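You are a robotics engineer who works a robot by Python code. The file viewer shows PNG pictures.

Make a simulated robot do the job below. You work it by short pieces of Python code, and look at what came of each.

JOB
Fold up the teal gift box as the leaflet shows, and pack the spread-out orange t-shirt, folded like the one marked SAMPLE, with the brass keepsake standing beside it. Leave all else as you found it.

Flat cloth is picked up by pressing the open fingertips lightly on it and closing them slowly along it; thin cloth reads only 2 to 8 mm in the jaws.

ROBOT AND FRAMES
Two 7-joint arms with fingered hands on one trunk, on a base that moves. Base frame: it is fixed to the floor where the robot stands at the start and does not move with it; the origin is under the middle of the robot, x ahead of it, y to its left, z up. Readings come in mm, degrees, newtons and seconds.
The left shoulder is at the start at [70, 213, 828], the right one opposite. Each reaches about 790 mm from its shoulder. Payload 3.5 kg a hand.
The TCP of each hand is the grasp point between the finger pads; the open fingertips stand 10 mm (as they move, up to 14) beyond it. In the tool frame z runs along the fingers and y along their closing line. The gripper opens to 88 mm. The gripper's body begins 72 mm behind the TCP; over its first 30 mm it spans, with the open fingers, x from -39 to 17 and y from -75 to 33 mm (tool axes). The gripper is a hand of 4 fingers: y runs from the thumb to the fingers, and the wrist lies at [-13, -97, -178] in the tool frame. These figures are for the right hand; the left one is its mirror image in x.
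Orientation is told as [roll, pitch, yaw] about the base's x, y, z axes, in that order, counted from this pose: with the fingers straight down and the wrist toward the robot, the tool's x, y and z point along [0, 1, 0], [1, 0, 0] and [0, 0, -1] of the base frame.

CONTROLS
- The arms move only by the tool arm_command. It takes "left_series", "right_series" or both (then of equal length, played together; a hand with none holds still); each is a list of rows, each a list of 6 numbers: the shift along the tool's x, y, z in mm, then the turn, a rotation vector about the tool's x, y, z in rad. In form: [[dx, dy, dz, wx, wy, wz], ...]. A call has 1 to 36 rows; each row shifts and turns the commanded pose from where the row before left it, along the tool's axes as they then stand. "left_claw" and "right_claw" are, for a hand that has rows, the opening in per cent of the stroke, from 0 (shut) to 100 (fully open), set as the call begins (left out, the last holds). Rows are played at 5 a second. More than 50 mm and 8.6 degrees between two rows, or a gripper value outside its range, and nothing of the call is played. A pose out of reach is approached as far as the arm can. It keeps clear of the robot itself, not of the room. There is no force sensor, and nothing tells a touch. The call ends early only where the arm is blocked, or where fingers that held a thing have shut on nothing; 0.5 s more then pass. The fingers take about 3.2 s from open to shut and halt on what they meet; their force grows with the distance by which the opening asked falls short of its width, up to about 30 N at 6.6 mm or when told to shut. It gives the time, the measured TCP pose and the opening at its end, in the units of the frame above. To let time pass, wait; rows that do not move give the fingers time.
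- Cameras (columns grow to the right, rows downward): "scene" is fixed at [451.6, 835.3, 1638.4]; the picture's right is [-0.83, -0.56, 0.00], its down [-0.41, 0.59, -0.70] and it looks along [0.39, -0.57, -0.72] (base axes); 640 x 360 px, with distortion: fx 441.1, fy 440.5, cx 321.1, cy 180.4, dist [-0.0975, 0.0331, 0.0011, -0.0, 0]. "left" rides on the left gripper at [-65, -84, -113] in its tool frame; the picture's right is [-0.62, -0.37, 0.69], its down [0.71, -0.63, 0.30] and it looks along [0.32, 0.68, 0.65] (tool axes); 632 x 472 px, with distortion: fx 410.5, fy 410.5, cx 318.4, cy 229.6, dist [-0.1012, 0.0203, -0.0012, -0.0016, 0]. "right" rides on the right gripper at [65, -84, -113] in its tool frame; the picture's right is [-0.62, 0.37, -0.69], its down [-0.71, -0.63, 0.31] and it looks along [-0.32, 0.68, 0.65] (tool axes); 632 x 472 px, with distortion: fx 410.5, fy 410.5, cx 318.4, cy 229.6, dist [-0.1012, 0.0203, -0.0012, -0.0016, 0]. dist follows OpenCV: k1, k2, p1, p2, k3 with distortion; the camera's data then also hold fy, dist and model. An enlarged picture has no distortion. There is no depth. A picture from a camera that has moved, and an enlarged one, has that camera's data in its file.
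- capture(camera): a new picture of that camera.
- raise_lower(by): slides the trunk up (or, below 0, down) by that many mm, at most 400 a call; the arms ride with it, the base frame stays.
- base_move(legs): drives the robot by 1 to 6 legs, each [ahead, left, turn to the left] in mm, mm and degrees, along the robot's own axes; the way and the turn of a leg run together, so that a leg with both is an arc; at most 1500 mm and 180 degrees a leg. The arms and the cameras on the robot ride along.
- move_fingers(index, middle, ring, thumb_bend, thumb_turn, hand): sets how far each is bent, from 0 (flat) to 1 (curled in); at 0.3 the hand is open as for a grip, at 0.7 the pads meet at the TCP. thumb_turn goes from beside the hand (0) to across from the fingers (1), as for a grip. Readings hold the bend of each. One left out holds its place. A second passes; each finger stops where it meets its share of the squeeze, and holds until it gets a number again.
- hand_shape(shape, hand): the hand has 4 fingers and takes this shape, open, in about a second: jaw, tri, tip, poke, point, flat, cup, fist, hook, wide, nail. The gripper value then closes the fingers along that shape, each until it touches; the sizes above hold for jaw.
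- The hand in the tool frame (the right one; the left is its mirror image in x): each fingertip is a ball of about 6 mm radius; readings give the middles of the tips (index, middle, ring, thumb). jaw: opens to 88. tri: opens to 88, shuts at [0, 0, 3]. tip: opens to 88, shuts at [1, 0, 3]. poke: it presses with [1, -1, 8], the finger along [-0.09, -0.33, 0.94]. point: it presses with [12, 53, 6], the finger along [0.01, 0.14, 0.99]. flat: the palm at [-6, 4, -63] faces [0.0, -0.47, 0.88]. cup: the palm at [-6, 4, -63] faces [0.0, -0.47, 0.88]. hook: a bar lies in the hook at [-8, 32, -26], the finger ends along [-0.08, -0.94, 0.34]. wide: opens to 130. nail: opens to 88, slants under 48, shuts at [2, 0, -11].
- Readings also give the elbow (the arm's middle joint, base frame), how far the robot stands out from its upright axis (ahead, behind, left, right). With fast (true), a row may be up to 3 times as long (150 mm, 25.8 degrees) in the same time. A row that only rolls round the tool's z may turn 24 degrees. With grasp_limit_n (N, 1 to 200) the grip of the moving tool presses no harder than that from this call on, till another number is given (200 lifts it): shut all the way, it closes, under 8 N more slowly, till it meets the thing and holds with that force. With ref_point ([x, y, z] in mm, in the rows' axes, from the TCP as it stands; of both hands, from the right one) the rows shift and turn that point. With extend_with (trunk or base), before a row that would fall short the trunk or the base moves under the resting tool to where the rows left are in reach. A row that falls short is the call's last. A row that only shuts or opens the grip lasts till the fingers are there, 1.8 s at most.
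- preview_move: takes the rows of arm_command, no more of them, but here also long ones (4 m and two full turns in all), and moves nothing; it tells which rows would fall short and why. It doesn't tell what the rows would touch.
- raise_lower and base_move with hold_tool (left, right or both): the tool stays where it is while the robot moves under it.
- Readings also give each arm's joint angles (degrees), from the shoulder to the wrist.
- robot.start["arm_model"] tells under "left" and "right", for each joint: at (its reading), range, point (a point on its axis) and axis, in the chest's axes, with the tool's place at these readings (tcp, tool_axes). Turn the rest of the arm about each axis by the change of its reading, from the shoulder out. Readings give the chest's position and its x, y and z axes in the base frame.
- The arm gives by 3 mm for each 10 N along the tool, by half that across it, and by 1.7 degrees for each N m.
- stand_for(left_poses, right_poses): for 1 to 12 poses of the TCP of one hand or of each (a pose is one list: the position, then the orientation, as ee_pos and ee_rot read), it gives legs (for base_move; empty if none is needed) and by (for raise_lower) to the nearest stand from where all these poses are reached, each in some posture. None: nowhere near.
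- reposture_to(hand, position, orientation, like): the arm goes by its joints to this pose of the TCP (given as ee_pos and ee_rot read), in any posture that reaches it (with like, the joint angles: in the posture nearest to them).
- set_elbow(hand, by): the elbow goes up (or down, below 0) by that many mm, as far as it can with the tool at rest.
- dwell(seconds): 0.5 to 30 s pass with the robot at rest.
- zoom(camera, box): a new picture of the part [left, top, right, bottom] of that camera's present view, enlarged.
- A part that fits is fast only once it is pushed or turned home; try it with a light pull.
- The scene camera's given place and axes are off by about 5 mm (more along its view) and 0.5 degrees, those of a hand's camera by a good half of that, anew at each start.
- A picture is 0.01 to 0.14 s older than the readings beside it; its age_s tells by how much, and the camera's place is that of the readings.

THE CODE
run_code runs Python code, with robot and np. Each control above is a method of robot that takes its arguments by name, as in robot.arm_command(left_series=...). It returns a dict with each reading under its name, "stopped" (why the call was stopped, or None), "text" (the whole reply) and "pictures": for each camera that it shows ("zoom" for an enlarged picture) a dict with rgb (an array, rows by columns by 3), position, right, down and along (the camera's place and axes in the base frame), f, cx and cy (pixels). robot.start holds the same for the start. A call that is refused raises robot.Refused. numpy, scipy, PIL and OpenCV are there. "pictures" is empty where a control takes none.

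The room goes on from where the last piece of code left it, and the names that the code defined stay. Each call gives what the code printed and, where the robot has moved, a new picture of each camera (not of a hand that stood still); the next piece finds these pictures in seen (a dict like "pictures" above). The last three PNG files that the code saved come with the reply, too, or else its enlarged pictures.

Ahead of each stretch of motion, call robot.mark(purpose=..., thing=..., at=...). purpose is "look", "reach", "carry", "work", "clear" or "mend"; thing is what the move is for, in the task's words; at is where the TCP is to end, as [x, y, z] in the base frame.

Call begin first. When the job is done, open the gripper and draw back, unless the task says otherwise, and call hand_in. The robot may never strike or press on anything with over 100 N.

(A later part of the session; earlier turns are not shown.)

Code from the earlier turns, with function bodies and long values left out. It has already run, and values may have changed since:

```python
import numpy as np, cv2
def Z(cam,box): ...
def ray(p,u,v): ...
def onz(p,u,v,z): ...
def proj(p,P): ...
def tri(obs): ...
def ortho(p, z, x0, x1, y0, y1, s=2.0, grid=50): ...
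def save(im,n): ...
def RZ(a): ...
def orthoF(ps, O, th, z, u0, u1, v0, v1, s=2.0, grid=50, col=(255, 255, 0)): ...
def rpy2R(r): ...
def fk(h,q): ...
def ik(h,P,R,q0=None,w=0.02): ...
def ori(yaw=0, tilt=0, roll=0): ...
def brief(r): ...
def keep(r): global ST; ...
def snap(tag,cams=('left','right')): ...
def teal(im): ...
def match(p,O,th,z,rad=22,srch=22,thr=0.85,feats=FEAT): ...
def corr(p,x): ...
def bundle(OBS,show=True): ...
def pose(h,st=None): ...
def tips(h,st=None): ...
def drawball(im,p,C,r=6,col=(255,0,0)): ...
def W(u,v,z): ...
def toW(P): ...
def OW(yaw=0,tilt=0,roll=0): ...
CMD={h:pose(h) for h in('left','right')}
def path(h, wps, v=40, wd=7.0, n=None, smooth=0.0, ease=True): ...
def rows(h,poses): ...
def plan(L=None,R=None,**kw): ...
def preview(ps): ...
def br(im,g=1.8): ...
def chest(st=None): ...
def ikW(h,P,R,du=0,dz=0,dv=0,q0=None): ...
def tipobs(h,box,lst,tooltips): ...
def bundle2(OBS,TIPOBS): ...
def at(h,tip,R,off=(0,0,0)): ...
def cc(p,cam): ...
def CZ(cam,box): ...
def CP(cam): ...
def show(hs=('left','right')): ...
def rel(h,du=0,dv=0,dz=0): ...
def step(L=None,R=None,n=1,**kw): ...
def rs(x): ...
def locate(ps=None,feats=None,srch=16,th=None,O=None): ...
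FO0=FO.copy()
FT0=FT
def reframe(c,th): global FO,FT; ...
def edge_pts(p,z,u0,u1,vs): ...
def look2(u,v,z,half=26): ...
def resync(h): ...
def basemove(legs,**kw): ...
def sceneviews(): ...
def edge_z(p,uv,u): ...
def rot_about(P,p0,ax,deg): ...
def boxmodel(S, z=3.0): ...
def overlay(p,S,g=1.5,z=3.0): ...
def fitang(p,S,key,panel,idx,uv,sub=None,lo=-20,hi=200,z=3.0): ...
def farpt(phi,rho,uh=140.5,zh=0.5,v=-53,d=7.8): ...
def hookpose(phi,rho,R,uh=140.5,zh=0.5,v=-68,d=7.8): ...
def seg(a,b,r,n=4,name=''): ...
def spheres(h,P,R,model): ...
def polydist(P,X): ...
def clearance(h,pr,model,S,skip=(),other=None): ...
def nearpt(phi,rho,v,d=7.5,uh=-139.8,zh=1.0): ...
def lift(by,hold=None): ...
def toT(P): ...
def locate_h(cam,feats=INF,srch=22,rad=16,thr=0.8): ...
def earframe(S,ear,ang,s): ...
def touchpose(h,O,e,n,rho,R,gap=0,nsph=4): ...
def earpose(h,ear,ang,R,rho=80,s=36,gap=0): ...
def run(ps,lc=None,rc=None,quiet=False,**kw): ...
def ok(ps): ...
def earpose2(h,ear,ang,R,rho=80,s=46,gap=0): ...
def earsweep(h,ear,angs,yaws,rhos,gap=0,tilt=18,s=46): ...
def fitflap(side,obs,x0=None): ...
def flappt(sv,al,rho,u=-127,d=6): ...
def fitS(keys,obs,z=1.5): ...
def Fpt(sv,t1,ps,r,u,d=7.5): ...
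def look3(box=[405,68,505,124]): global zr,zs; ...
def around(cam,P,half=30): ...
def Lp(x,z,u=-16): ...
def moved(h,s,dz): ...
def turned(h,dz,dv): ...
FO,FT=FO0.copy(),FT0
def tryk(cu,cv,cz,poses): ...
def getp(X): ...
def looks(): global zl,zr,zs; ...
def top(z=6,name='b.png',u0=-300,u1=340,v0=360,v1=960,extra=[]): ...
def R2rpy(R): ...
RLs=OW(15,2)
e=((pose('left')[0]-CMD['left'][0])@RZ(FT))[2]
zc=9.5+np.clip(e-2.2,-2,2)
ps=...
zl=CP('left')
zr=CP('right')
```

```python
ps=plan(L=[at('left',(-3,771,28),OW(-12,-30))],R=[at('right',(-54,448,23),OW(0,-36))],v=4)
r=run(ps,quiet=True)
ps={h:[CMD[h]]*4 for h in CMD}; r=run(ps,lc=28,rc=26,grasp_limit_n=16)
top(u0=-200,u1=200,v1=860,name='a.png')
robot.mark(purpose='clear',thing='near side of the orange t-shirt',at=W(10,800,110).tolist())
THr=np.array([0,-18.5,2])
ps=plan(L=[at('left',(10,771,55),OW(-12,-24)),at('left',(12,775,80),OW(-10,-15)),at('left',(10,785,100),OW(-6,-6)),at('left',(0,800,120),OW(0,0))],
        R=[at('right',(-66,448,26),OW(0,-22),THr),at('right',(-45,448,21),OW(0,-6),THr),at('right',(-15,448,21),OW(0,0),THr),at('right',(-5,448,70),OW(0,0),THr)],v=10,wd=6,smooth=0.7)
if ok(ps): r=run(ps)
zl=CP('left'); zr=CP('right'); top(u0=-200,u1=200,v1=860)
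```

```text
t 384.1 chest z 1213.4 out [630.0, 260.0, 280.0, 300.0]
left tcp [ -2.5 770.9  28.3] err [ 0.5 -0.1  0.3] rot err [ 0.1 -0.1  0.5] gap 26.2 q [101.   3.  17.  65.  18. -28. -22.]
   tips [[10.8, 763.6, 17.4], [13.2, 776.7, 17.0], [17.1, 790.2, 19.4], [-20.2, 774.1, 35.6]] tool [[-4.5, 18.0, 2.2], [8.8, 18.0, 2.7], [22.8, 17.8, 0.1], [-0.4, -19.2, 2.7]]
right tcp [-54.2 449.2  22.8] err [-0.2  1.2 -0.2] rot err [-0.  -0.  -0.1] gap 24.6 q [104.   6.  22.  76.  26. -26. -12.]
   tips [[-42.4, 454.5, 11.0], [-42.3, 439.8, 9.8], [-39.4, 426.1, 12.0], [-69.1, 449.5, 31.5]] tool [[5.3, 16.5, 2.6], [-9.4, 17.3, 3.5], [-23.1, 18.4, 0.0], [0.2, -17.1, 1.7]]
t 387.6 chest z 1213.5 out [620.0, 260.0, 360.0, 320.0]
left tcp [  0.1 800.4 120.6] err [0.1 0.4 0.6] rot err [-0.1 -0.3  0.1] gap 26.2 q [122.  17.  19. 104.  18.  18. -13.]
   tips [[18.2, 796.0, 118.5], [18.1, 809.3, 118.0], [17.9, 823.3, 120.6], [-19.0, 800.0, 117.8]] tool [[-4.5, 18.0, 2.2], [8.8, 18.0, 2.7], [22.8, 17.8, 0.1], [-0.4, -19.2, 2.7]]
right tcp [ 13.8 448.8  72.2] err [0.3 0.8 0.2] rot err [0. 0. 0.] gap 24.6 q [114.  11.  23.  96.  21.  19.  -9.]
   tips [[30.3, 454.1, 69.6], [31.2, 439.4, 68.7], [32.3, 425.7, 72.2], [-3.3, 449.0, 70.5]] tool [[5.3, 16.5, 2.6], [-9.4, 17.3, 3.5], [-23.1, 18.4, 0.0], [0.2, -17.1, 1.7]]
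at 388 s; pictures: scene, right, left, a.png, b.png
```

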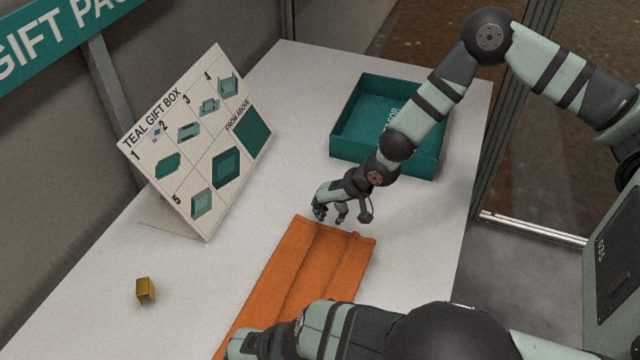

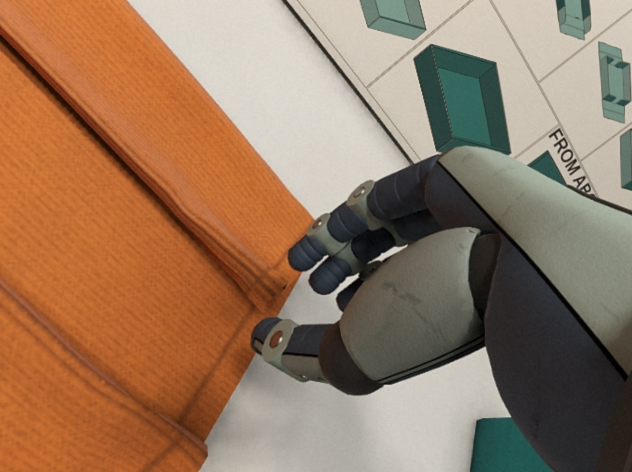

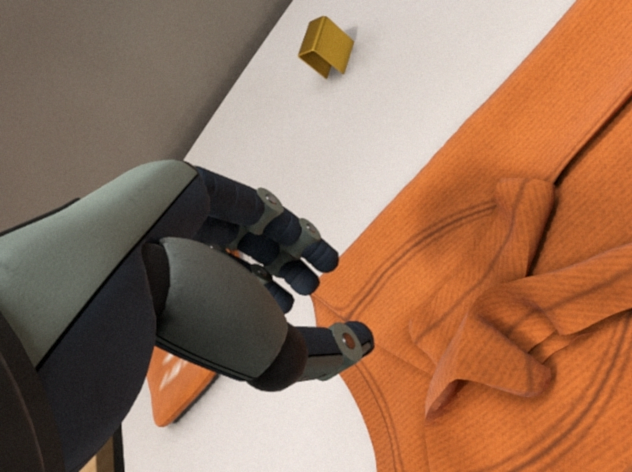

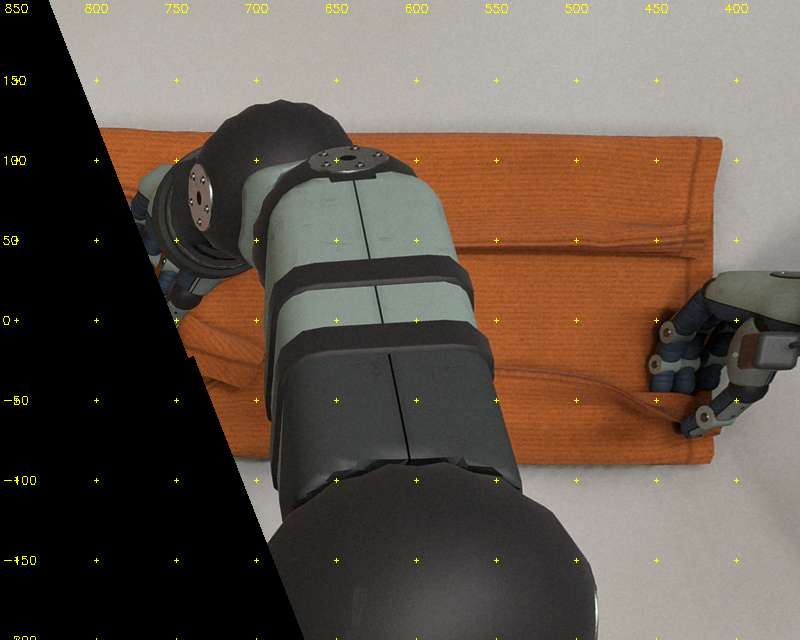

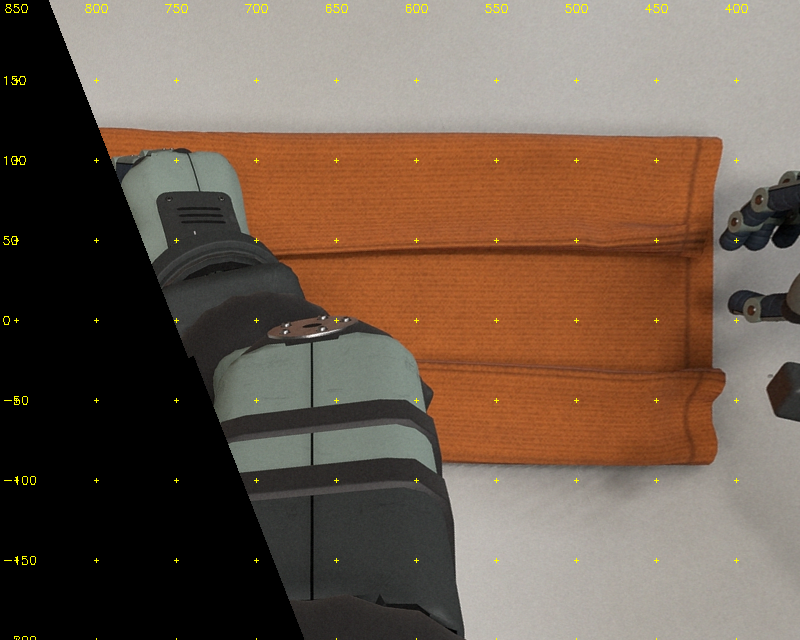

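```python
za=CZ('left',[380,160,632,460]); save(br(za['rgb'],1.1),'a.png')
LV=[zl]+[CZ('left',[x,y,x+210,y+157]) for x in (210,420) for y in (0,157,314)]
save(orthoF(LV,FO0[:2],FT0,FO0[2]+5,-120,160,640,940,2.6,grid=20),'b.png')
c,A=chest(); cT=toW(c)
def arc(yw,t0,t1):
    return [('left',(90,872,10),OW(yw,t0)),('right',(-60,872,10),OW(yw,t0)),('left',(90,660,200),OW(yw,(t0+t1)/2)),('right',(-60,660,200),OW(yw,(t0+t1)/2)),('left',(90,450,25),OW(yw,t1)),('right',(-60,450,25),OW(yw,t1))]
for yw,t1 in[(90,30),(-90,-30),(60,25),(0,0)]:
    print('yaw',yw); tryk(-520,660,1200,arc(yw,0,t1))
```

```text
yaw 90
   left (90, 872, 10) [ 78. -19. -27.  26.  28. -63.  87.] 0.1 elbow [-180.  792.  313.]
   right (-60, 872, 10) [ 86. -21.  44.  49.  11. -24. -82.] 0.1 elbow [-186.  572.  357.]
   left (90, 660, 200) [114. -21.  37.  58.  82. -27.  59.] 139.3 elbow [-197.  751.  487.]
   right (-60, 660, 200) [128.  12.  16. 101. -35. -23. -73.] 0.0 elbow [-205.  396.  554.]
   left (90, 450, 25) [ 53. -21. 108.  43.  -1. 113. -49.] 235.3 elbow [-233.  742.  247.]
   right (-60, 450, 25) [ 77.  36.  18.  51. -74. -48. -74.] 0.0 elbow [-220.  280.  318.]
yaw -90
   left (90, 872, 10) [  73.   13.   40.   11.   -0.  -72. -110.] 9.5 elbow [-180.  921.  292.]
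   right (-60, 872, 10) [ 85. -21.  68.  60.  82.   2.  80.] 178.5 elbow [-188.  579.  364.]
   left (90, 660, 200) [104. -10.  16.  31. -21. -66. -57.] 0.0 elbow [-165.  814.  442.]
   right (-60, 660, 200) [127. -17.  49.  79.  72. -44.  81.] 0.0 elbow [-219.  557.  546.]
   left (90, 450, 25) [  88.  -21.   54.   38.   40.  -24. -104.] 140.8 elbow [-186.  746.  370.]
   right (-60, 450, 25) [112.  20.  25. 100.  38. -10.  73.] 0.0 elbow [-180.  360.  480.]
yaw 60
   left (90, 872, 10) [ 91.  -7.  20.  50.  54. -11.  38.] 0.0 elbow [-160.  828.  374.]
   right (-60, 872, 10) [ 91. -21.  45.  64.  18.   3. -54.] 0.0 elbow [-183.  573.  380.]
   left (90, 660, 200) [111. -21.  46.  54.  82.  -6.  36.] 68.0 elbow [-194.  748.  473.]
   right (-60, 660, 200) [135.  14.  23. 118. -15.   7. -57.] 0.0 elbow [-228.  387.  583.]
   left (90, 450, 25) [ 55. -21.  99.  45.   1.  99. -60.] 165.4 elbow [-231.  741.  251.]
   right (-60, 450, 25) [ 98.  38.  -1.  92. -58.  -9. -90.] 0.0 elbow [-217.  266.  400.]
yaw 0
   left (90, 872, 10) [103.   8.   9.  78.   5.  12. -10.] 0.0 elbow [-160.  912.  434.]
   right (-60, 872, 10) [ 45. -21. 107.  57.  11.  79. -94.] 1.5 elbow [-257.  579.  217.]
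   left (90, 660, 200) [126. -14.  28.  78.  28. -10.   8.] 0.0 elbow [-209.  789.  544.]
   right (-60, 660, 200) [143. -10.  42. 116.  38.   5.  27.] 0.0 elbow [-261.  520.  614.]
   left (90, 450, 25) [ 57. -21. 115.  36.  16.  57. -98.] 56.8 elbow [-222.  743.  264.]
   right (-60, 450, 25) [116.  12.   6. 118.   5.  39. -10.] 0.0 elbow [-178.  387.  497.]
at 388 s; pictures: a.png, b.png
```

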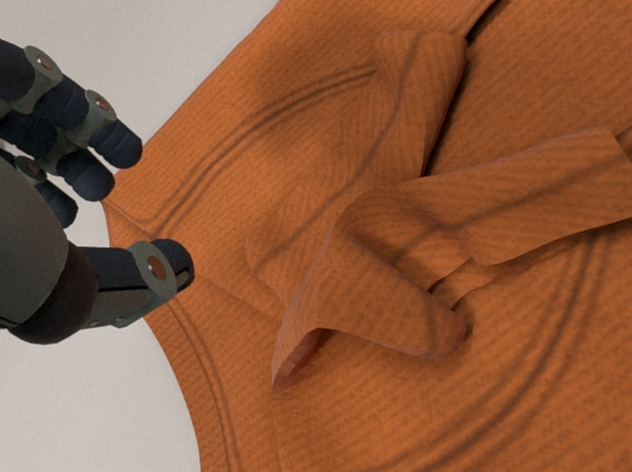

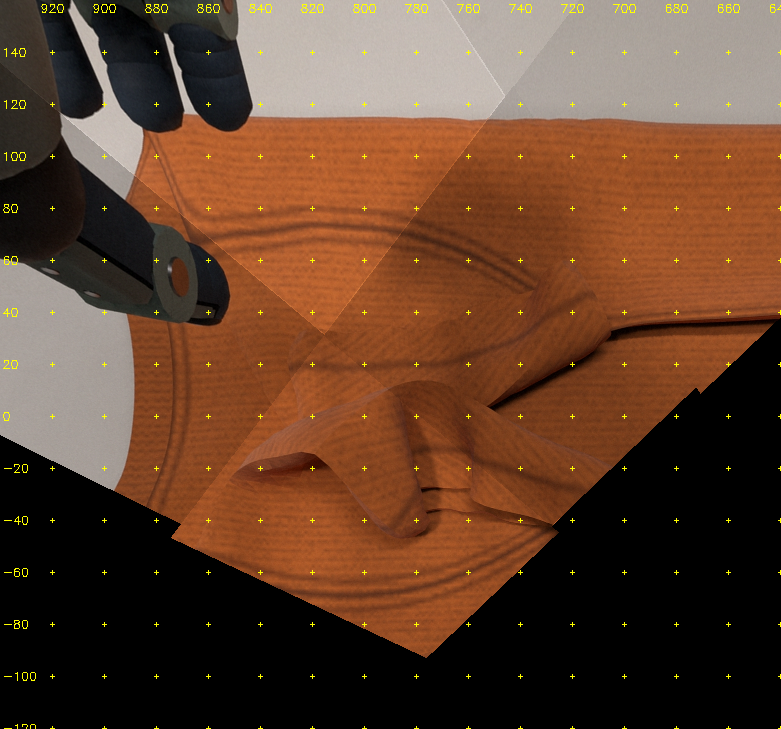

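```python
A1=[('left',(75,866,10),OW(-82,2)),('right',(-49,866,10),OW(82,2)),('left',(75,866,70),OW(-82,2)),('right',(-49,866,70),OW(82,2)),('left',(75,790,168),OW(-82,-5)),('right',(-49,790,168),OW(82,8))]
A2=[('left',(75,465,28),OW(-82,-15)),('right',(-49,465,28),OW(82,20)),('left',(75,420,22),OW(-82,0)),('right',(-49,420,22),OW(82,0))]
for cu,cv,cz in[(-490,715,1190),(-480,740,1213),(-500,740,1180)]:
    print(cu,cv,cz); tryk(cu,cv,cz,A1); tryk(cu,cv-290,cz,A2)
```

```text
-490 715 1190
   left (75, 866, 10) [ 91.  12.   1.  51. -46. -33. -65.] 0.0 elbow [-133.  988.  365.]
   right (-49, 866, 10) [103. -21.  20.  77. -18.  -4. -55.] 0.0 elbow [-151.  618.  423.]
   left (75, 866, 70) [103.  12.  -0.  62. -46. -34. -65.] 0.0 elbow [-134.  989.  424.]
   right (-49, 866, 70) [115. -20.  22.  84. -20.  -6. -51.] 0.0 elbow [-162.  616.  476.]
   left (75, 790, 168) [120.   1.   4.  71. -35. -37. -57.] 0.0 elbow [-152.  932.  509.]
   right (-49, 790, 168) [129.  -0.  26. 104. -22.  -9. -61.] 0.0 elbow [-175.  517.  552.]
   left (75, 465, 28) [ 99. -11.   0.  54. -27. -34. -54.] 0.0 elbow [-131.  584.  404.]
   right (-49, 465, 28) [101.   4.  13.  93. -43.  -0. -81.] 0.0 elbow [-126.  201.  414.]
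   left (75, 420, 22) [ 94.  -7.   5.  51. -35. -27. -55.] 0.0 elbow [-128.  602.  378.]
   right (-49, 420, 22) [111.  -3.  11.  97. -27.  -3. -72.] 0.0 elbow [-136.  234.  466.]
-480 740 1213
   left (75, 866, 10) [ 89.   8.   1.  52. -45. -29. -65.] 0.0 elbow [-121.  996.  378.]
   right (-49, 866, 10) [102. -21.  15.  80. -23.   0. -56.] 0.0 elbow [-139.  640.  438.]
   left (75, 866, 70) [101.   9.  -0.  64. -44. -29. -66.] 0.0 elbow [-121.  998.  439.]
   right (-49, 866, 70) [112. -18.  21.  89. -21.  -2. -55.] 0.0 elbow [-145.  629.  491.]
   left (75, 790, 168) [118.  -2.   6.  73. -33. -33. -57.] 0.0 elbow [-139.  942.  525.]
   right (-49, 790, 168) [127.   3.  23. 108. -22.  -6. -67.] 0.0 elbow [-159.  525.  566.]
   left (75, 465, 28) [ 96. -14.   1.  52. -25. -32. -53.] 0.0 elbow [-124.  594.  410.]
   right (-49, 465, 28) [ 97.   6.  11.  92. -46.  -1. -85.] 0.0 elbow [-116.  211.  419.]
   left (75, 420, 22) [ 90. -10.   5.  49. -33. -25. -54.] 0.0 elbow [-122.  611.  383.]
   right (-49, 420, 22) [108.  -1.   8.  98. -29.  -2. -76.] 0.0 elbow [-122.  245.  472.]
-500 740 1180
   left (75, 866, 10) [ 92.   9.   3.  49. -44. -34. -63.] 0.0 elbow [-140.  999.  357.]
   right (-49, 866, 10) [106. -20.  16.  80. -23.  -4. -54.] 0.0 elbow [-160.  635.  427.]
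   left (75, 866, 70) [103.   9.   2.  60. -44. -35. -62.] 0.0 elbow [-142. 1001.  415.]
   right (-49, 866, 70) [116. -17.  21.  87. -21.  -7. -53.] 0.0 elbow [-169.  622.  477.]
   left (75, 790, 168) [119.  -1.   7.  66. -35. -40. -53.] 0.0 elbow [-159.  945.  493.]
   right (-49, 790, 168) [130.   3.  23. 104. -23. -12. -63.] 0.0 elbow [-189.  524.  548.]
   left (75, 465, 28) [ 97. -12.   2.  47. -26. -39. -52.] 0.0 elbow [-143.  599.  384.]
   right (-49, 465, 28) [102.   7.  12.  93. -44.  -4. -81.] 0.0 elbow [-138.  207.  412.]
   left (75, 420, 22) [ 92.  -9.   8.  45. -33. -31. -53.] 0.0 elbow [-140.  615.  359.]
   right (-49, 420, 22) [112.   0.   9.  97. -28.  -7. -74.] 0.0 elbow [-148.  242.  463.]
at 388 s; pictures: none, as the robot has not moved
```

```python
def driveto(u,v,hold=None):
    c0,A0=chest(); d=A0.T@(W(u,v,0)-[c0[0],c0[1],FO[2]]); dh=np.degrees(FT0-np.arctan2(A0[1,0],A0[0,0]))
    return basemove([[float(d[0]),float(d[1]),float(dh) if abs(dh)>0.8 else 0.0]])
robot.mark(purpose='reach',thing='shoulders of the orange t-shirt',at=W(75,866,70).tolist())
r=driveto(-485,745); show()
RLh=OW(-82,2); RRh=OW(82,2)
ps=plan(L=[at('left',(75,915,110),OW(-50,0)),at('left',(75,866,70),RLh)],R=[at('right',(10,720,100),OW(45,0)),at('right',(-49,850,70),RRh)],v=24,wd=7.5,smooth=0.8)
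if not r['stopped'] and ok(ps): r=run(ps,lc=40,rc=40)
zl=CP('left'); zr=CP('right')
save(orthoF([zl],FO0[:2],FT0,FO0[2]+4,-120,160,680,940,2.6,grid=20),'a.png'); save(orthoF([zr],FO0[:2],FT0,FO0[2]+3,-140,140,740,1000,2.6,grid=20),'b.png')
```

```text
stopped None chest in table frame [-485.2  744.   411.2] 0.11
left tcp [ 70.9 941.2 120.2] err [-0.1  0.5  0.2] rot err [-0.1 -0.2  0.1] gap 26.2 q [122.  17.  19. 104.  18.  18. -13.]
   tips [[88.9, 936.7, 118.1], [88.9, 950.0, 117.6], [88.6, 964.0, 120.2], [51.7, 940.7, 117.5]] tool [[-4.5, 18.0, 2.2], [8.8, 18.0, 2.7], [22.8, 17.8, 0.1], [-0.4, -19.2, 2.7]]
right tcp [ 84.4 589.7  72.1] err [-0.   1.   0.1] rot err [-0.   0.1  0. ] gap 24.6 q [114.  11.  23.  96.  21.  19.  -9.]
   tips [[100.9, 595.0, 69.5], [101.7, 580.3, 68.6], [102.8, 566.6, 72.1], [67.3, 589.9, 70.4]] tool [[5.3, 16.5, 2.6], [-9.4, 17.3, 3.5], [-23.1, 18.4, 0.0], [0.2, -17.1, 1.7]]
t 393.4 chest z 1213.5 out [610.0, 260.0, 340.0, 270.0]
left tcp [ 75.6 867.3  69.9] err [ 0.6  1.3 -0.1] rot err [-0.2 -0.2  0.2] gap 35.2 q [102.  14.  13.  67. -29. -33. -77.]
   tips [[73.7, 843.6, 67.7], [87.6, 846.0, 68.1], [101.6, 847.0, 71.1], [72.6, 890.9, 66.7]] tool [[-5.3, 23.1, 3.1], [8.8, 22.7, 2.7], [22.8, 23.8, -0.2], [0.3, -23.9, 2.3]]
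right tcp [-49.8 850.8  70.2] err [-0.8  0.8  0.2] rot err [ 0.1  0.2 -0. ] gap 35.5 q [110.  -9.  27.  91. -14.  -3. -64.]
   tips [[-52.1, 875.5, 68.3], [-37.2, 871.8, 67.9], [-24.4, 871.2, 70.9], [-53.2, 826.9, 67.2]] tool [[5.7, 24.0, 2.8], [-9.6, 22.4, 3.1], [-22.3, 23.7, 0.1], [0.0, -24.3, 2.1]]
at 393 s; pictures: scene, right, left, a.png, b.png
```

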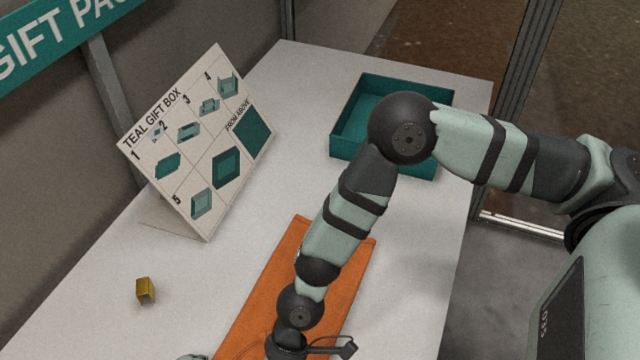

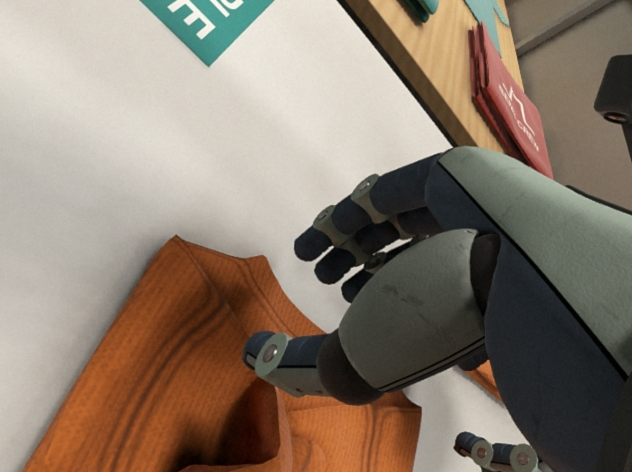

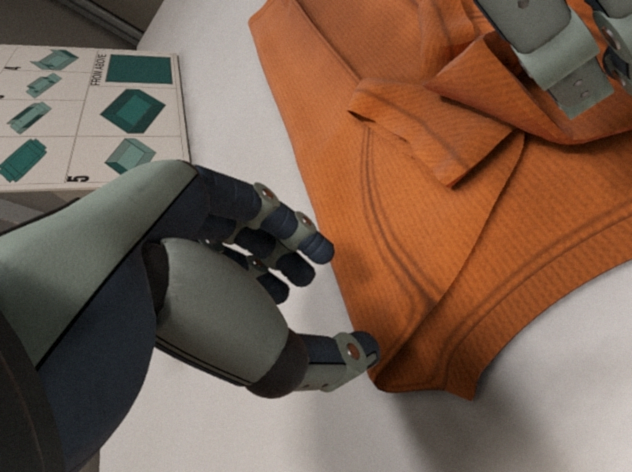

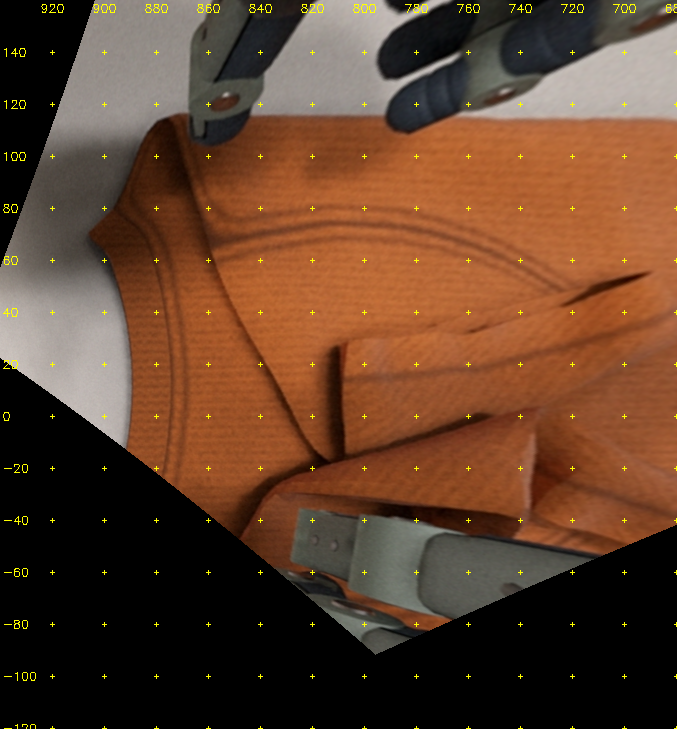

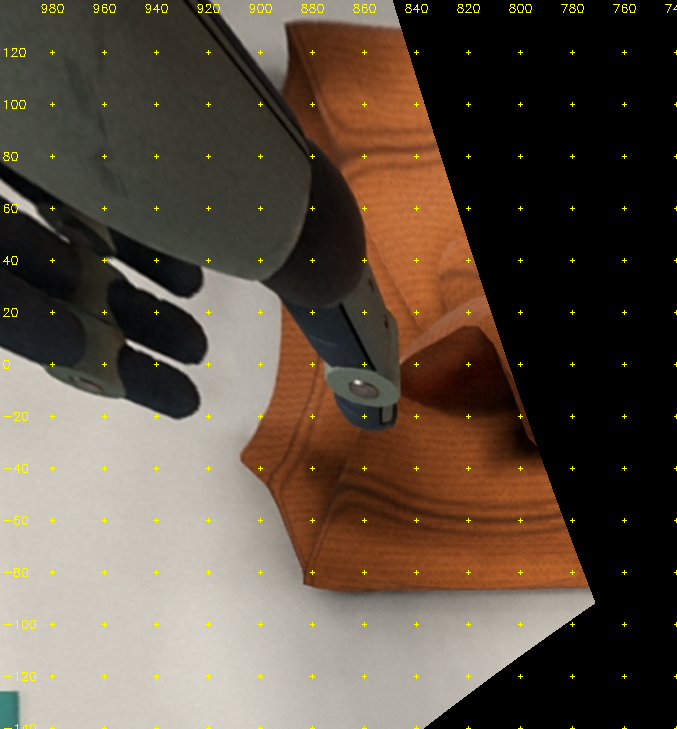

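```python
RLh=OW(-82,4); RRh=OW(82,-2)
pL=np.array([81,861.5,9.5]); pR=np.array([-54,857,9.0])
ps=plan(L=[at('left',pL+[0,0,14],RLh),at('left',pL,RLh)],R=[at('right',pR+[0,0,14],RRh),at('right',pR,RRh)],v=[12,4],smooth=0.4)
r=run(ps)
e={h:((pose(h)[0]-CMD[h][0])@RZ(FT))[2] for h in CMD}; dz={h:np.clip(e[h]-2.2,-2.5,2.5) for h in e}; print(e,dz)
save(np.hstack([br(around('left',W(*pL),40)['rgb'],1.3),br(around('right',W(*pR),40)['rgb'],1.3)]),'a.png')
if min(e.values())>0.5:
    robot.mark(purpose='work',thing='shoulders of the orange t-shirt',at=W(82,850,11).tolist())
    ps=plan(L=[at('left',pL+[0.2,-1,dz['left']],RLh),at('left',pL+[1.7,-12,dz['left']],RLh)],R=[at('right',pR+[-0.2,-1,dz['right']],RRh),at('right',pR+[-1.7,-12,dz['right']],RRh)],n=12,ease=False)
    for h in ps: ps[h]+=[ps[h][-1]]*4
    r=run(ps,lc=0,rc=0,grasp_limit_n=7)
    save(np.hstack([br(around('left',W(*pL),40)['rgb'],1.3),br(around('right',W(*pR),40)['rgb'],1.3)]),'b.png')
```

```text
t 395.6 chest z 1214.5 out [620.0, 260.0, 340.0, 280.0]
left tcp [ 82.1 862.4  11.6] err [1.1 0.9 2.1] rot err [-0.2 -0.3  0.1] gap 35.5 q [ 88.  14.  17.  51. -31. -36. -78.]
   tips [[80.1, 838.6, 10.2], [94.0, 841.0, 10.6], [108.0, 842.1, 13.7], [79.1, 885.9, 7.6]] tool [[-5.3, 23.1, 3.1], [8.8, 22.7, 2.7], [22.8, 23.8, -0.2], [0.3, -23.9, 2.3]]
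right tcp [-54.3 857.3   9.3] err [-0.3  0.3  0.3] rot err [0.2 0.1 0. ] gap 35.5 q [ 99. -12.  28.  82.  -6.  -4. -67.]
   tips [[-56.7, 881.7, 5.7], [-41.7, 878.0, 5.5], [-29.0, 877.6, 8.4], [-57.7, 833.2, 7.9]] tool [[5.7, 24.0, 2.8], [-9.6, 22.4, 3.1], [-22.3, 23.7, 0.1], [0.0, -24.3, 2.1]]
{'left': np.float64(2.1277112109903555), 'right': np.float64(0.284330061012497)} {'left': np.float64(-0.07228878900964464), 'right': np.float64(-1.9156699389875032)}
at 396 s; pictures: scene, right, left, a.png
```

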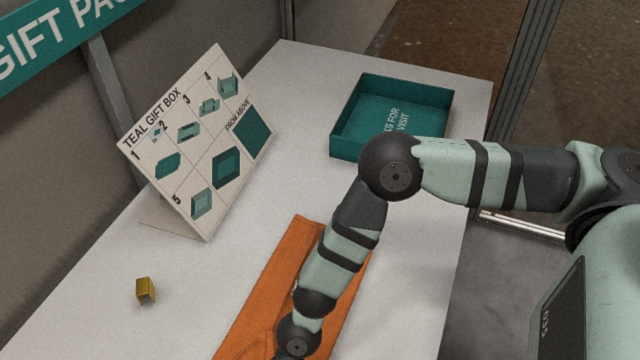

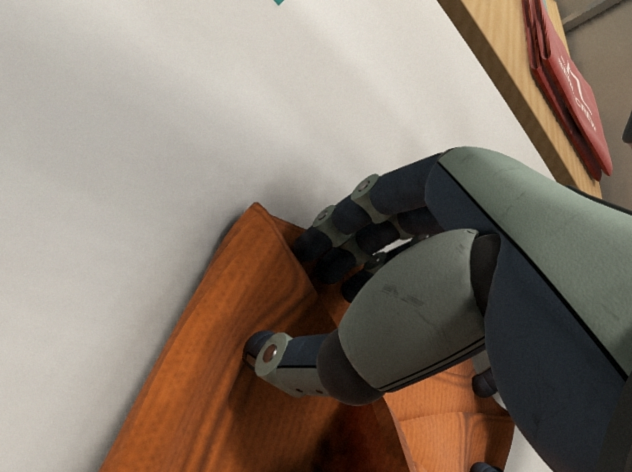

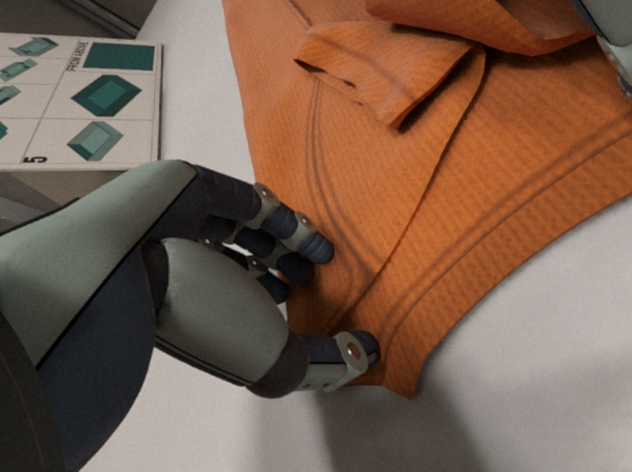

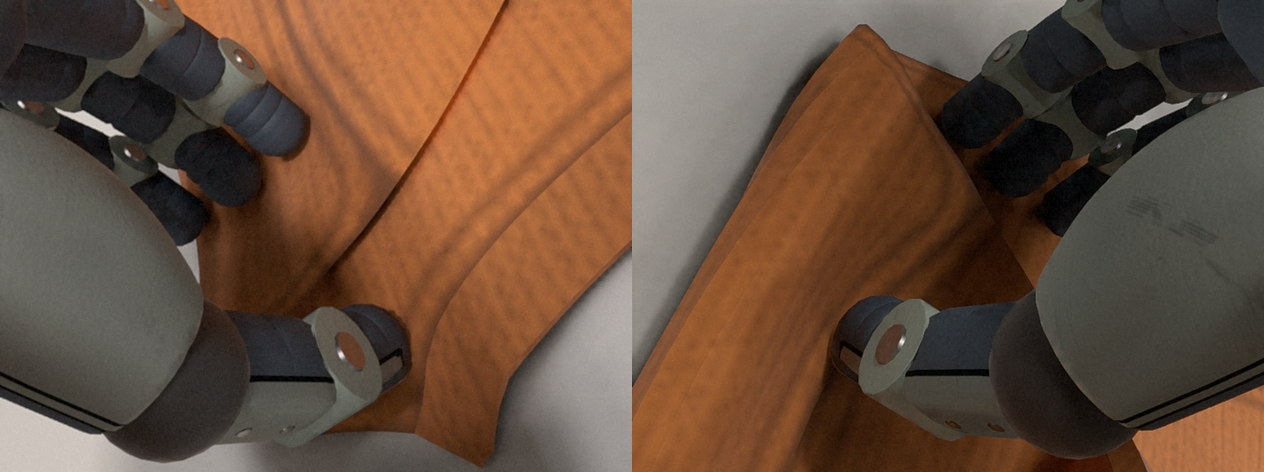

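```python
dz['right']=-2.4
ps=plan(R=[at('right',pR+[0,0,dz['right']],RRh)],n=2); r=run(ps)
robot.mark(purpose='work',thing='shoulders of the orange t-shirt',at=W(82,850,11).tolist())
ps=plan(L=[at('left',pL+[1.7,-12,0],RLh)],R=[at('right',pR+[-1.7,-12,dz['right']],RRh)],n=12,ease=False)
for h in ps: ps[h]+=[ps[h][-1]]*4
r=run(ps,lc=0,rc=0,grasp_limit_n=7)
save(np.hstack([br(around('left',W(*pL),45)['rgb'],1.5),br(around('right',W(*pR),45)['rgb'],1.5)]),'b.png')
```

```text
t 396.4 chest z 1214.4 out [620.0, 260.0, 340.0, 280.0]
right tcp [-54.2 857.7   8.8] err [-0.2  0.7  2.2] rot err [0.2 0.1 0. ] gap 33.9 q [ 99. -12.  28.  82.  -6.  -4. -67.]
   tips [[-56.6, 882.1, 5.2], [-41.7, 878.4, 5.0], [-28.9, 878.0, 7.9], [-58.0, 834.3, 6.2]] tool [[5.7, 24.0, 2.8], [-9.6, 22.4, 3.1], [-22.3, 23.7, 0.1], [0.5, -23.6, 3.3]]
t 399.8 chest z 1214.4 out [620.0, 260.0, 330.0, 270.0]
left tcp [ 84.1 850.7  12.5] err [1.4 1.2 3. ] rot err [-0.3 -0.3  0.1] gap 0.0 q [ 87.  12.  18.  50. -30. -36. -77.]
   tips [[79.4, 844.3, 9.3], [93.9, 846.5, 9.6], [107.0, 854.5, 11.1], [82.9, 859.1, 7.7]] tool [[-5.5, 5.4, 3.6], [9.1, 5.3, 3.4], [23.2, -0.7, 1.5], [0.0, -8.9, 4.2]]
right tcp [-55.3 847.4  10.5] err [0.4 2.4 3.9] rot err [ 0.4 -0.1 -0.1] gap 0.0 q [100. -11.  28.  84.  -7.  -3. -68.]
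   tips [[-61.3, 851.0, 6.6], [-45.9, 849.4, 5.4], [-32.2, 843.0, 10.8], [-57.0, 837.3, 5.9]] tool [[6.4, 2.9, 3.8], [-9.0, 3.5, 5.0], [-23.5, -1.1, -0.3], [0.2, -10.1, 4.9]]
at 400 s; pictures: scene, right, left, b.png
```

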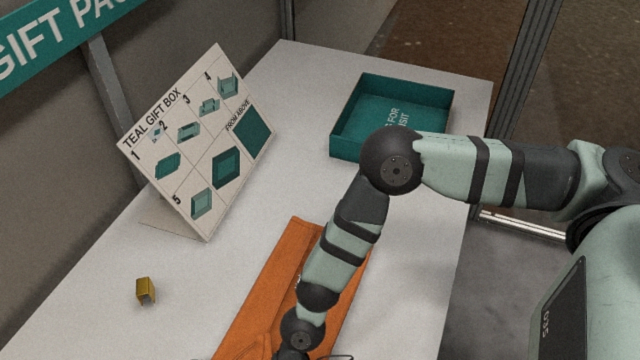

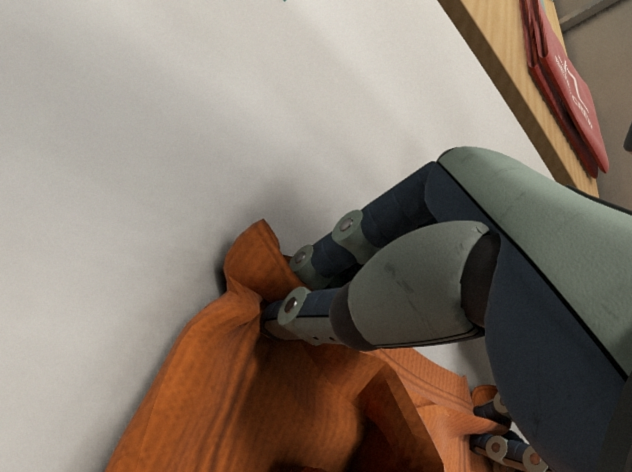

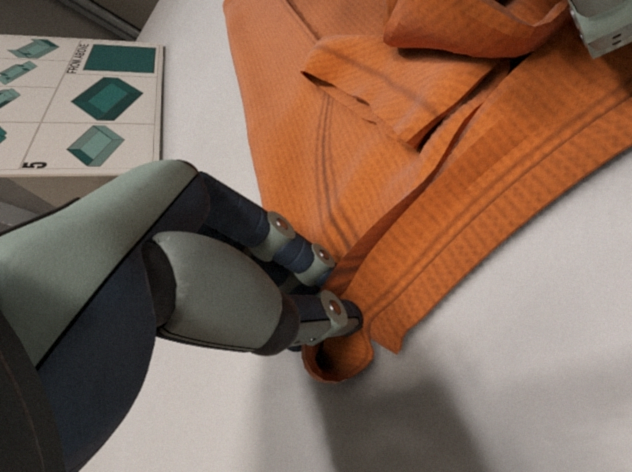

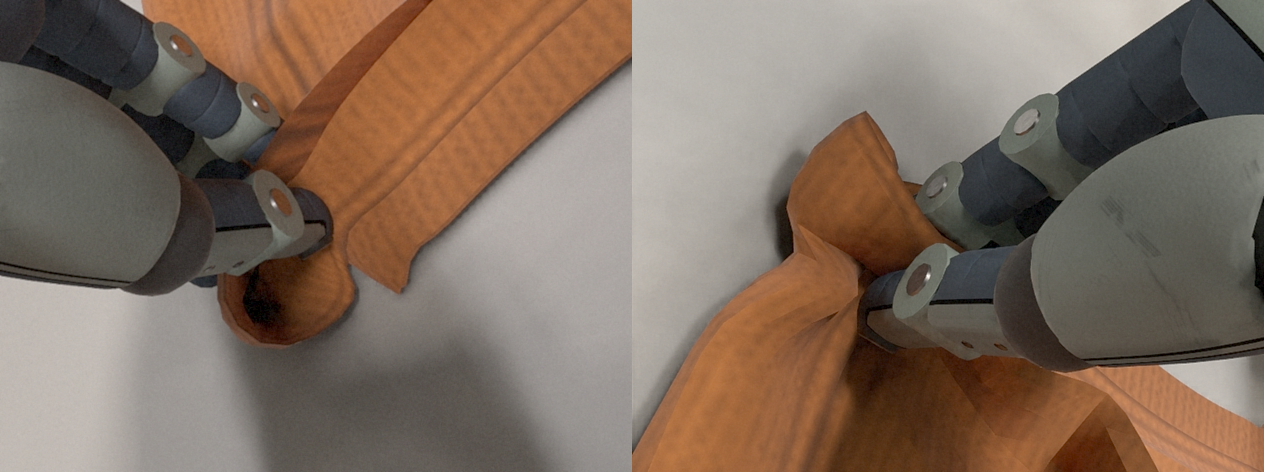

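```python
robot.mark(purpose='work',thing='collar half of the orange t-shirt',at=W(82,465,28).tolist())
uL,uR=83,-55.5
ps=plan(L=[at('left',(uL,848,22),OW(-82,3)),at('left',(uL,838,62),OW(-82,0)),at('left',(uL,815,108),OW(-82,-3)),at('left',(uL,788,140),OW(-82,-6))],
        R=[at('right',(uR,845,20),OW(82,-1)),at('right',(uR,836,60),OW(82,2)),at('right',(uR,813,106),OW(82,6)),at('right',(uR,786,138),OW(82,9))],v=[4,10,13,13],smooth=0.6)
if ok(ps): r=run(ps,grasp_limit_n=17)
zs=CZ('scene',[130,170,450,350]); save(br(zs['rgb'],1.2),'a.png')
```

```text
t 404.3 chest z 1213.1 out [630.0, 260.0, 270.0, 300.0]
left tcp [ 83.4 788.1 140. ] err [0.4 0.1 0. ] rot err [-0.5 -0.2  0.2] gap 0.0 q [113.   2.  15.  69. -20. -36. -65.]
   tips [[76.0, 781.7, 135.5], [93.8, 788.3, 136.5], [106.2, 792.3, 138.6], [81.2, 794.1, 137.4]] tool [[-8.2, 5.7, 4.0], [10.4, 1.6, 3.4], [23.2, -0.7, 1.5], [-1.3, -6.0, 3.2]]
right tcp [-55.9 786.5 139. ] err [-0.4  0.5  1. ] rot err [-0.3  0.2  0.3] gap 0.0 q [120.   9.  28. 108. -16.  -5. -74.]
   tips [[-59.2, 790.1, 134.6], [-49.8, 791.6, 134.5], [-33.4, 781.6, 137.9], [-57.1, 778.0, 133.6]] tool [[3.8, 2.4, 4.8], [-5.4, 5.1, 5.3], [-22.9, -2.0, 0.7], [0.1, -9.3, 4.0]]
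at 404 s; pictures: scene, right, left, a.png
```

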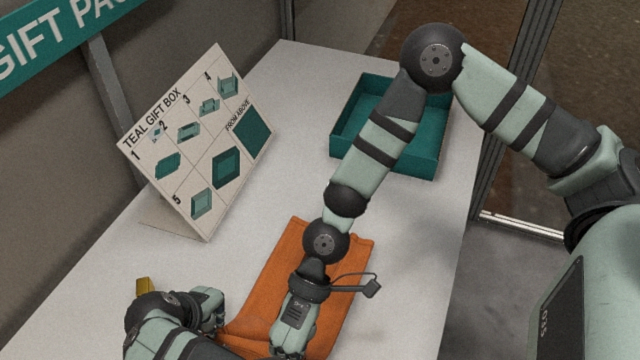

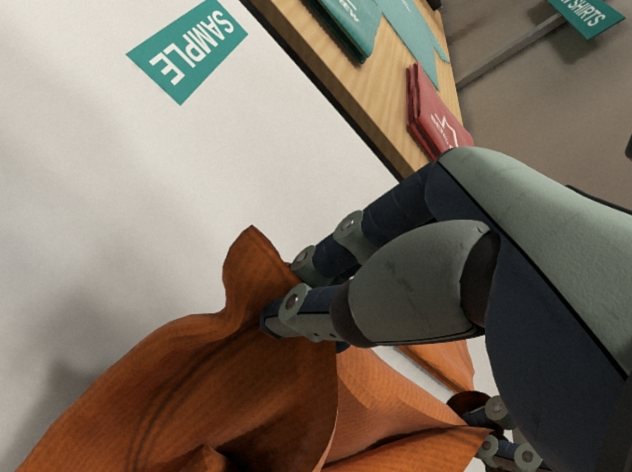

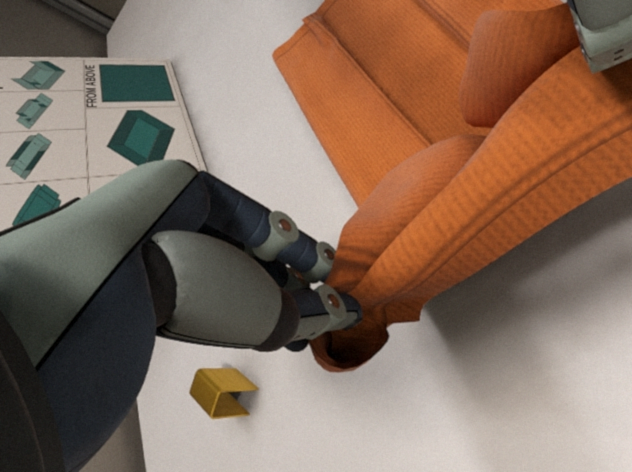

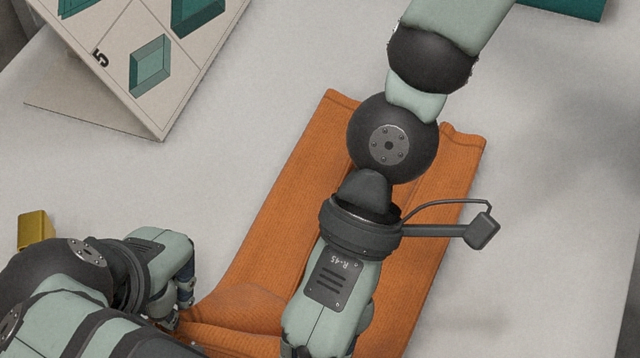

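```python
r=driveto(-485,474); show()
zs=CZ('scene',[130,170,450,350]); save(br(zs['rgb'],1.2),'a.png'); top(u0=-200,u1=200,v0=340,v1=800)
```

```text
stopped None chest in table frame [-485.2  472.4  411. ] 0.07
left tcp [ 83.3 517.  140.4] err [0.5 0.6 0.4] rot err [ 0.2 -0.4  0.2] gap 0.0 q [113.   1.  15.  69. -20. -35. -65.]
   tips [[75.9, 510.7, 135.8], [93.8, 517.3, 136.9], [106.1, 521.2, 139.2], [81.1, 523.1, 137.9]] tool [[-8.2, 5.7, 4.0], [10.4, 1.6, 3.4], [23.2, -0.7, 1.5], [-1.3, -6.0, 3.2]]
right tcp [-56.  515.3 139.2] err [-0.3  0.8  1.2] rot err [-0.2  0.1  0.3] gap 0.0 q [120.   9.  28. 108. -16.  -4. -74.]
   tips [[-59.3, 518.9, 134.8], [-49.9, 520.4, 134.7], [-33.5, 510.4, 138.1], [-57.2, 506.8, 133.8]] tool [[3.8, 2.4, 4.8], [-5.4, 5.1, 5.3], [-22.9, -2.0, 0.7], [0.1, -9.3, 4.0]]
at 408 s; pictures: scene, right, left, a.png, b.png
```

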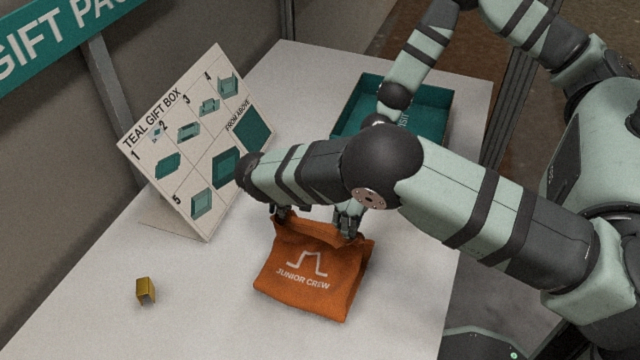

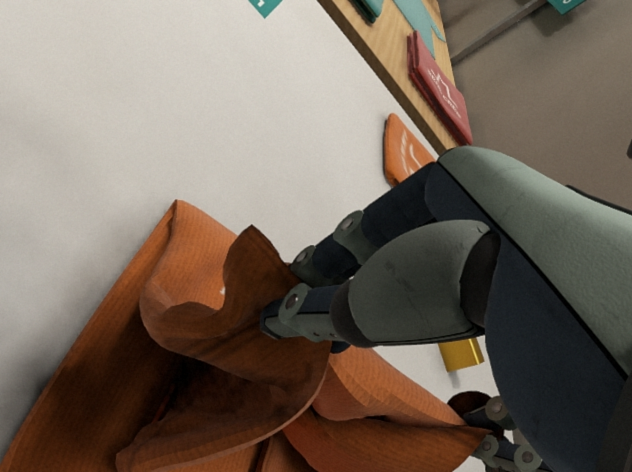

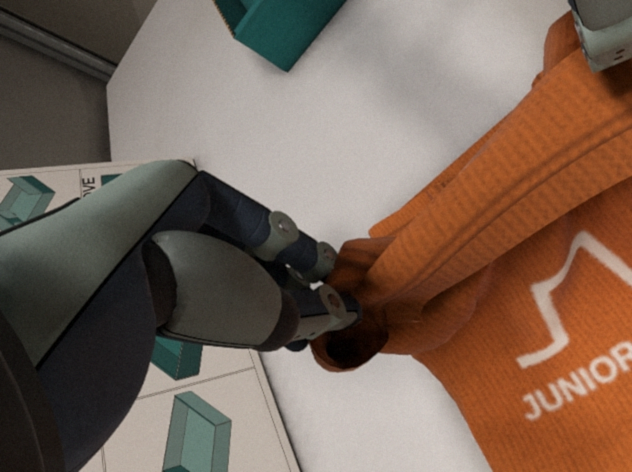

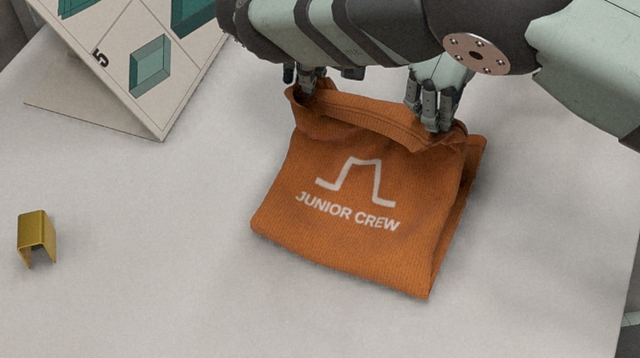

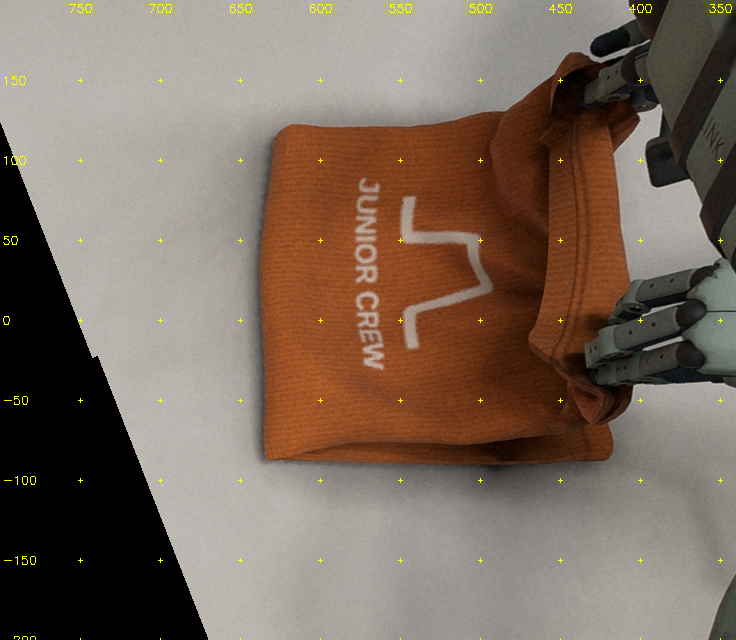

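```python
ps=plan(L=[at('left',(uL,497,104),OW(-82,-10)),at('left',(uL,478,62),OW(-82,-15)),at('left',(uL,467,32),OW(-82,-18))],
        R=[at('right',(uR,495,102),OW(82,13)),at('right',(uR,476,60),OW(82,18)),at('right',(uR,465,31),OW(82,22))],v=[12,10,7],smooth=0.6)
if ok(ps): r=run(ps)
zs=CZ('scene',[220,195,420,330]); save(br(zs['rgb'],1.2),'a.png'); top(z=12,u0=-160,u1=180,v0=340,v1=720)
```

```text
t 411.7 chest z 1213.1 out [630.0, 260.0, 280.0, 370.0]
left tcp [ 84.8 467.4  32.5] err [1.8 0.4 0.5] rot err [ 0.2 -0.5  0.1] gap 0.0 q [ 93. -14.  11.  44.  -9. -41. -62.]
   tips [[77.4, 462.1, 26.9], [95.2, 468.4, 28.9], [107.7, 471.8, 31.5], [82.6, 473.8, 31.3]] tool [[-8.2, 5.7, 4.0], [10.4, 1.6, 3.4], [23.2, -0.7, 1.5], [-1.3, -6.0, 3.2]]
right tcp [-55.7 465.8  32.2] err [-0.2  0.8  1.2] rot err [-0.4  0.2  0.3] gap 0.0 q [ 95.  19.  21.  96. -36.  -8. -95.]
   tips [[-59.0, 470.2, 28.6], [-49.5, 471.7, 29.1], [-33.3, 461.1, 30.7], [-56.8, 458.7, 25.0]] tool [[3.8, 2.4, 4.8], [-5.4, 5.1, 5.3], [-22.9, -2.0, 0.7], [0.1, -9.3, 4.0]]
at 412 s; pictures: scene, right, left, a.png, b.png
```

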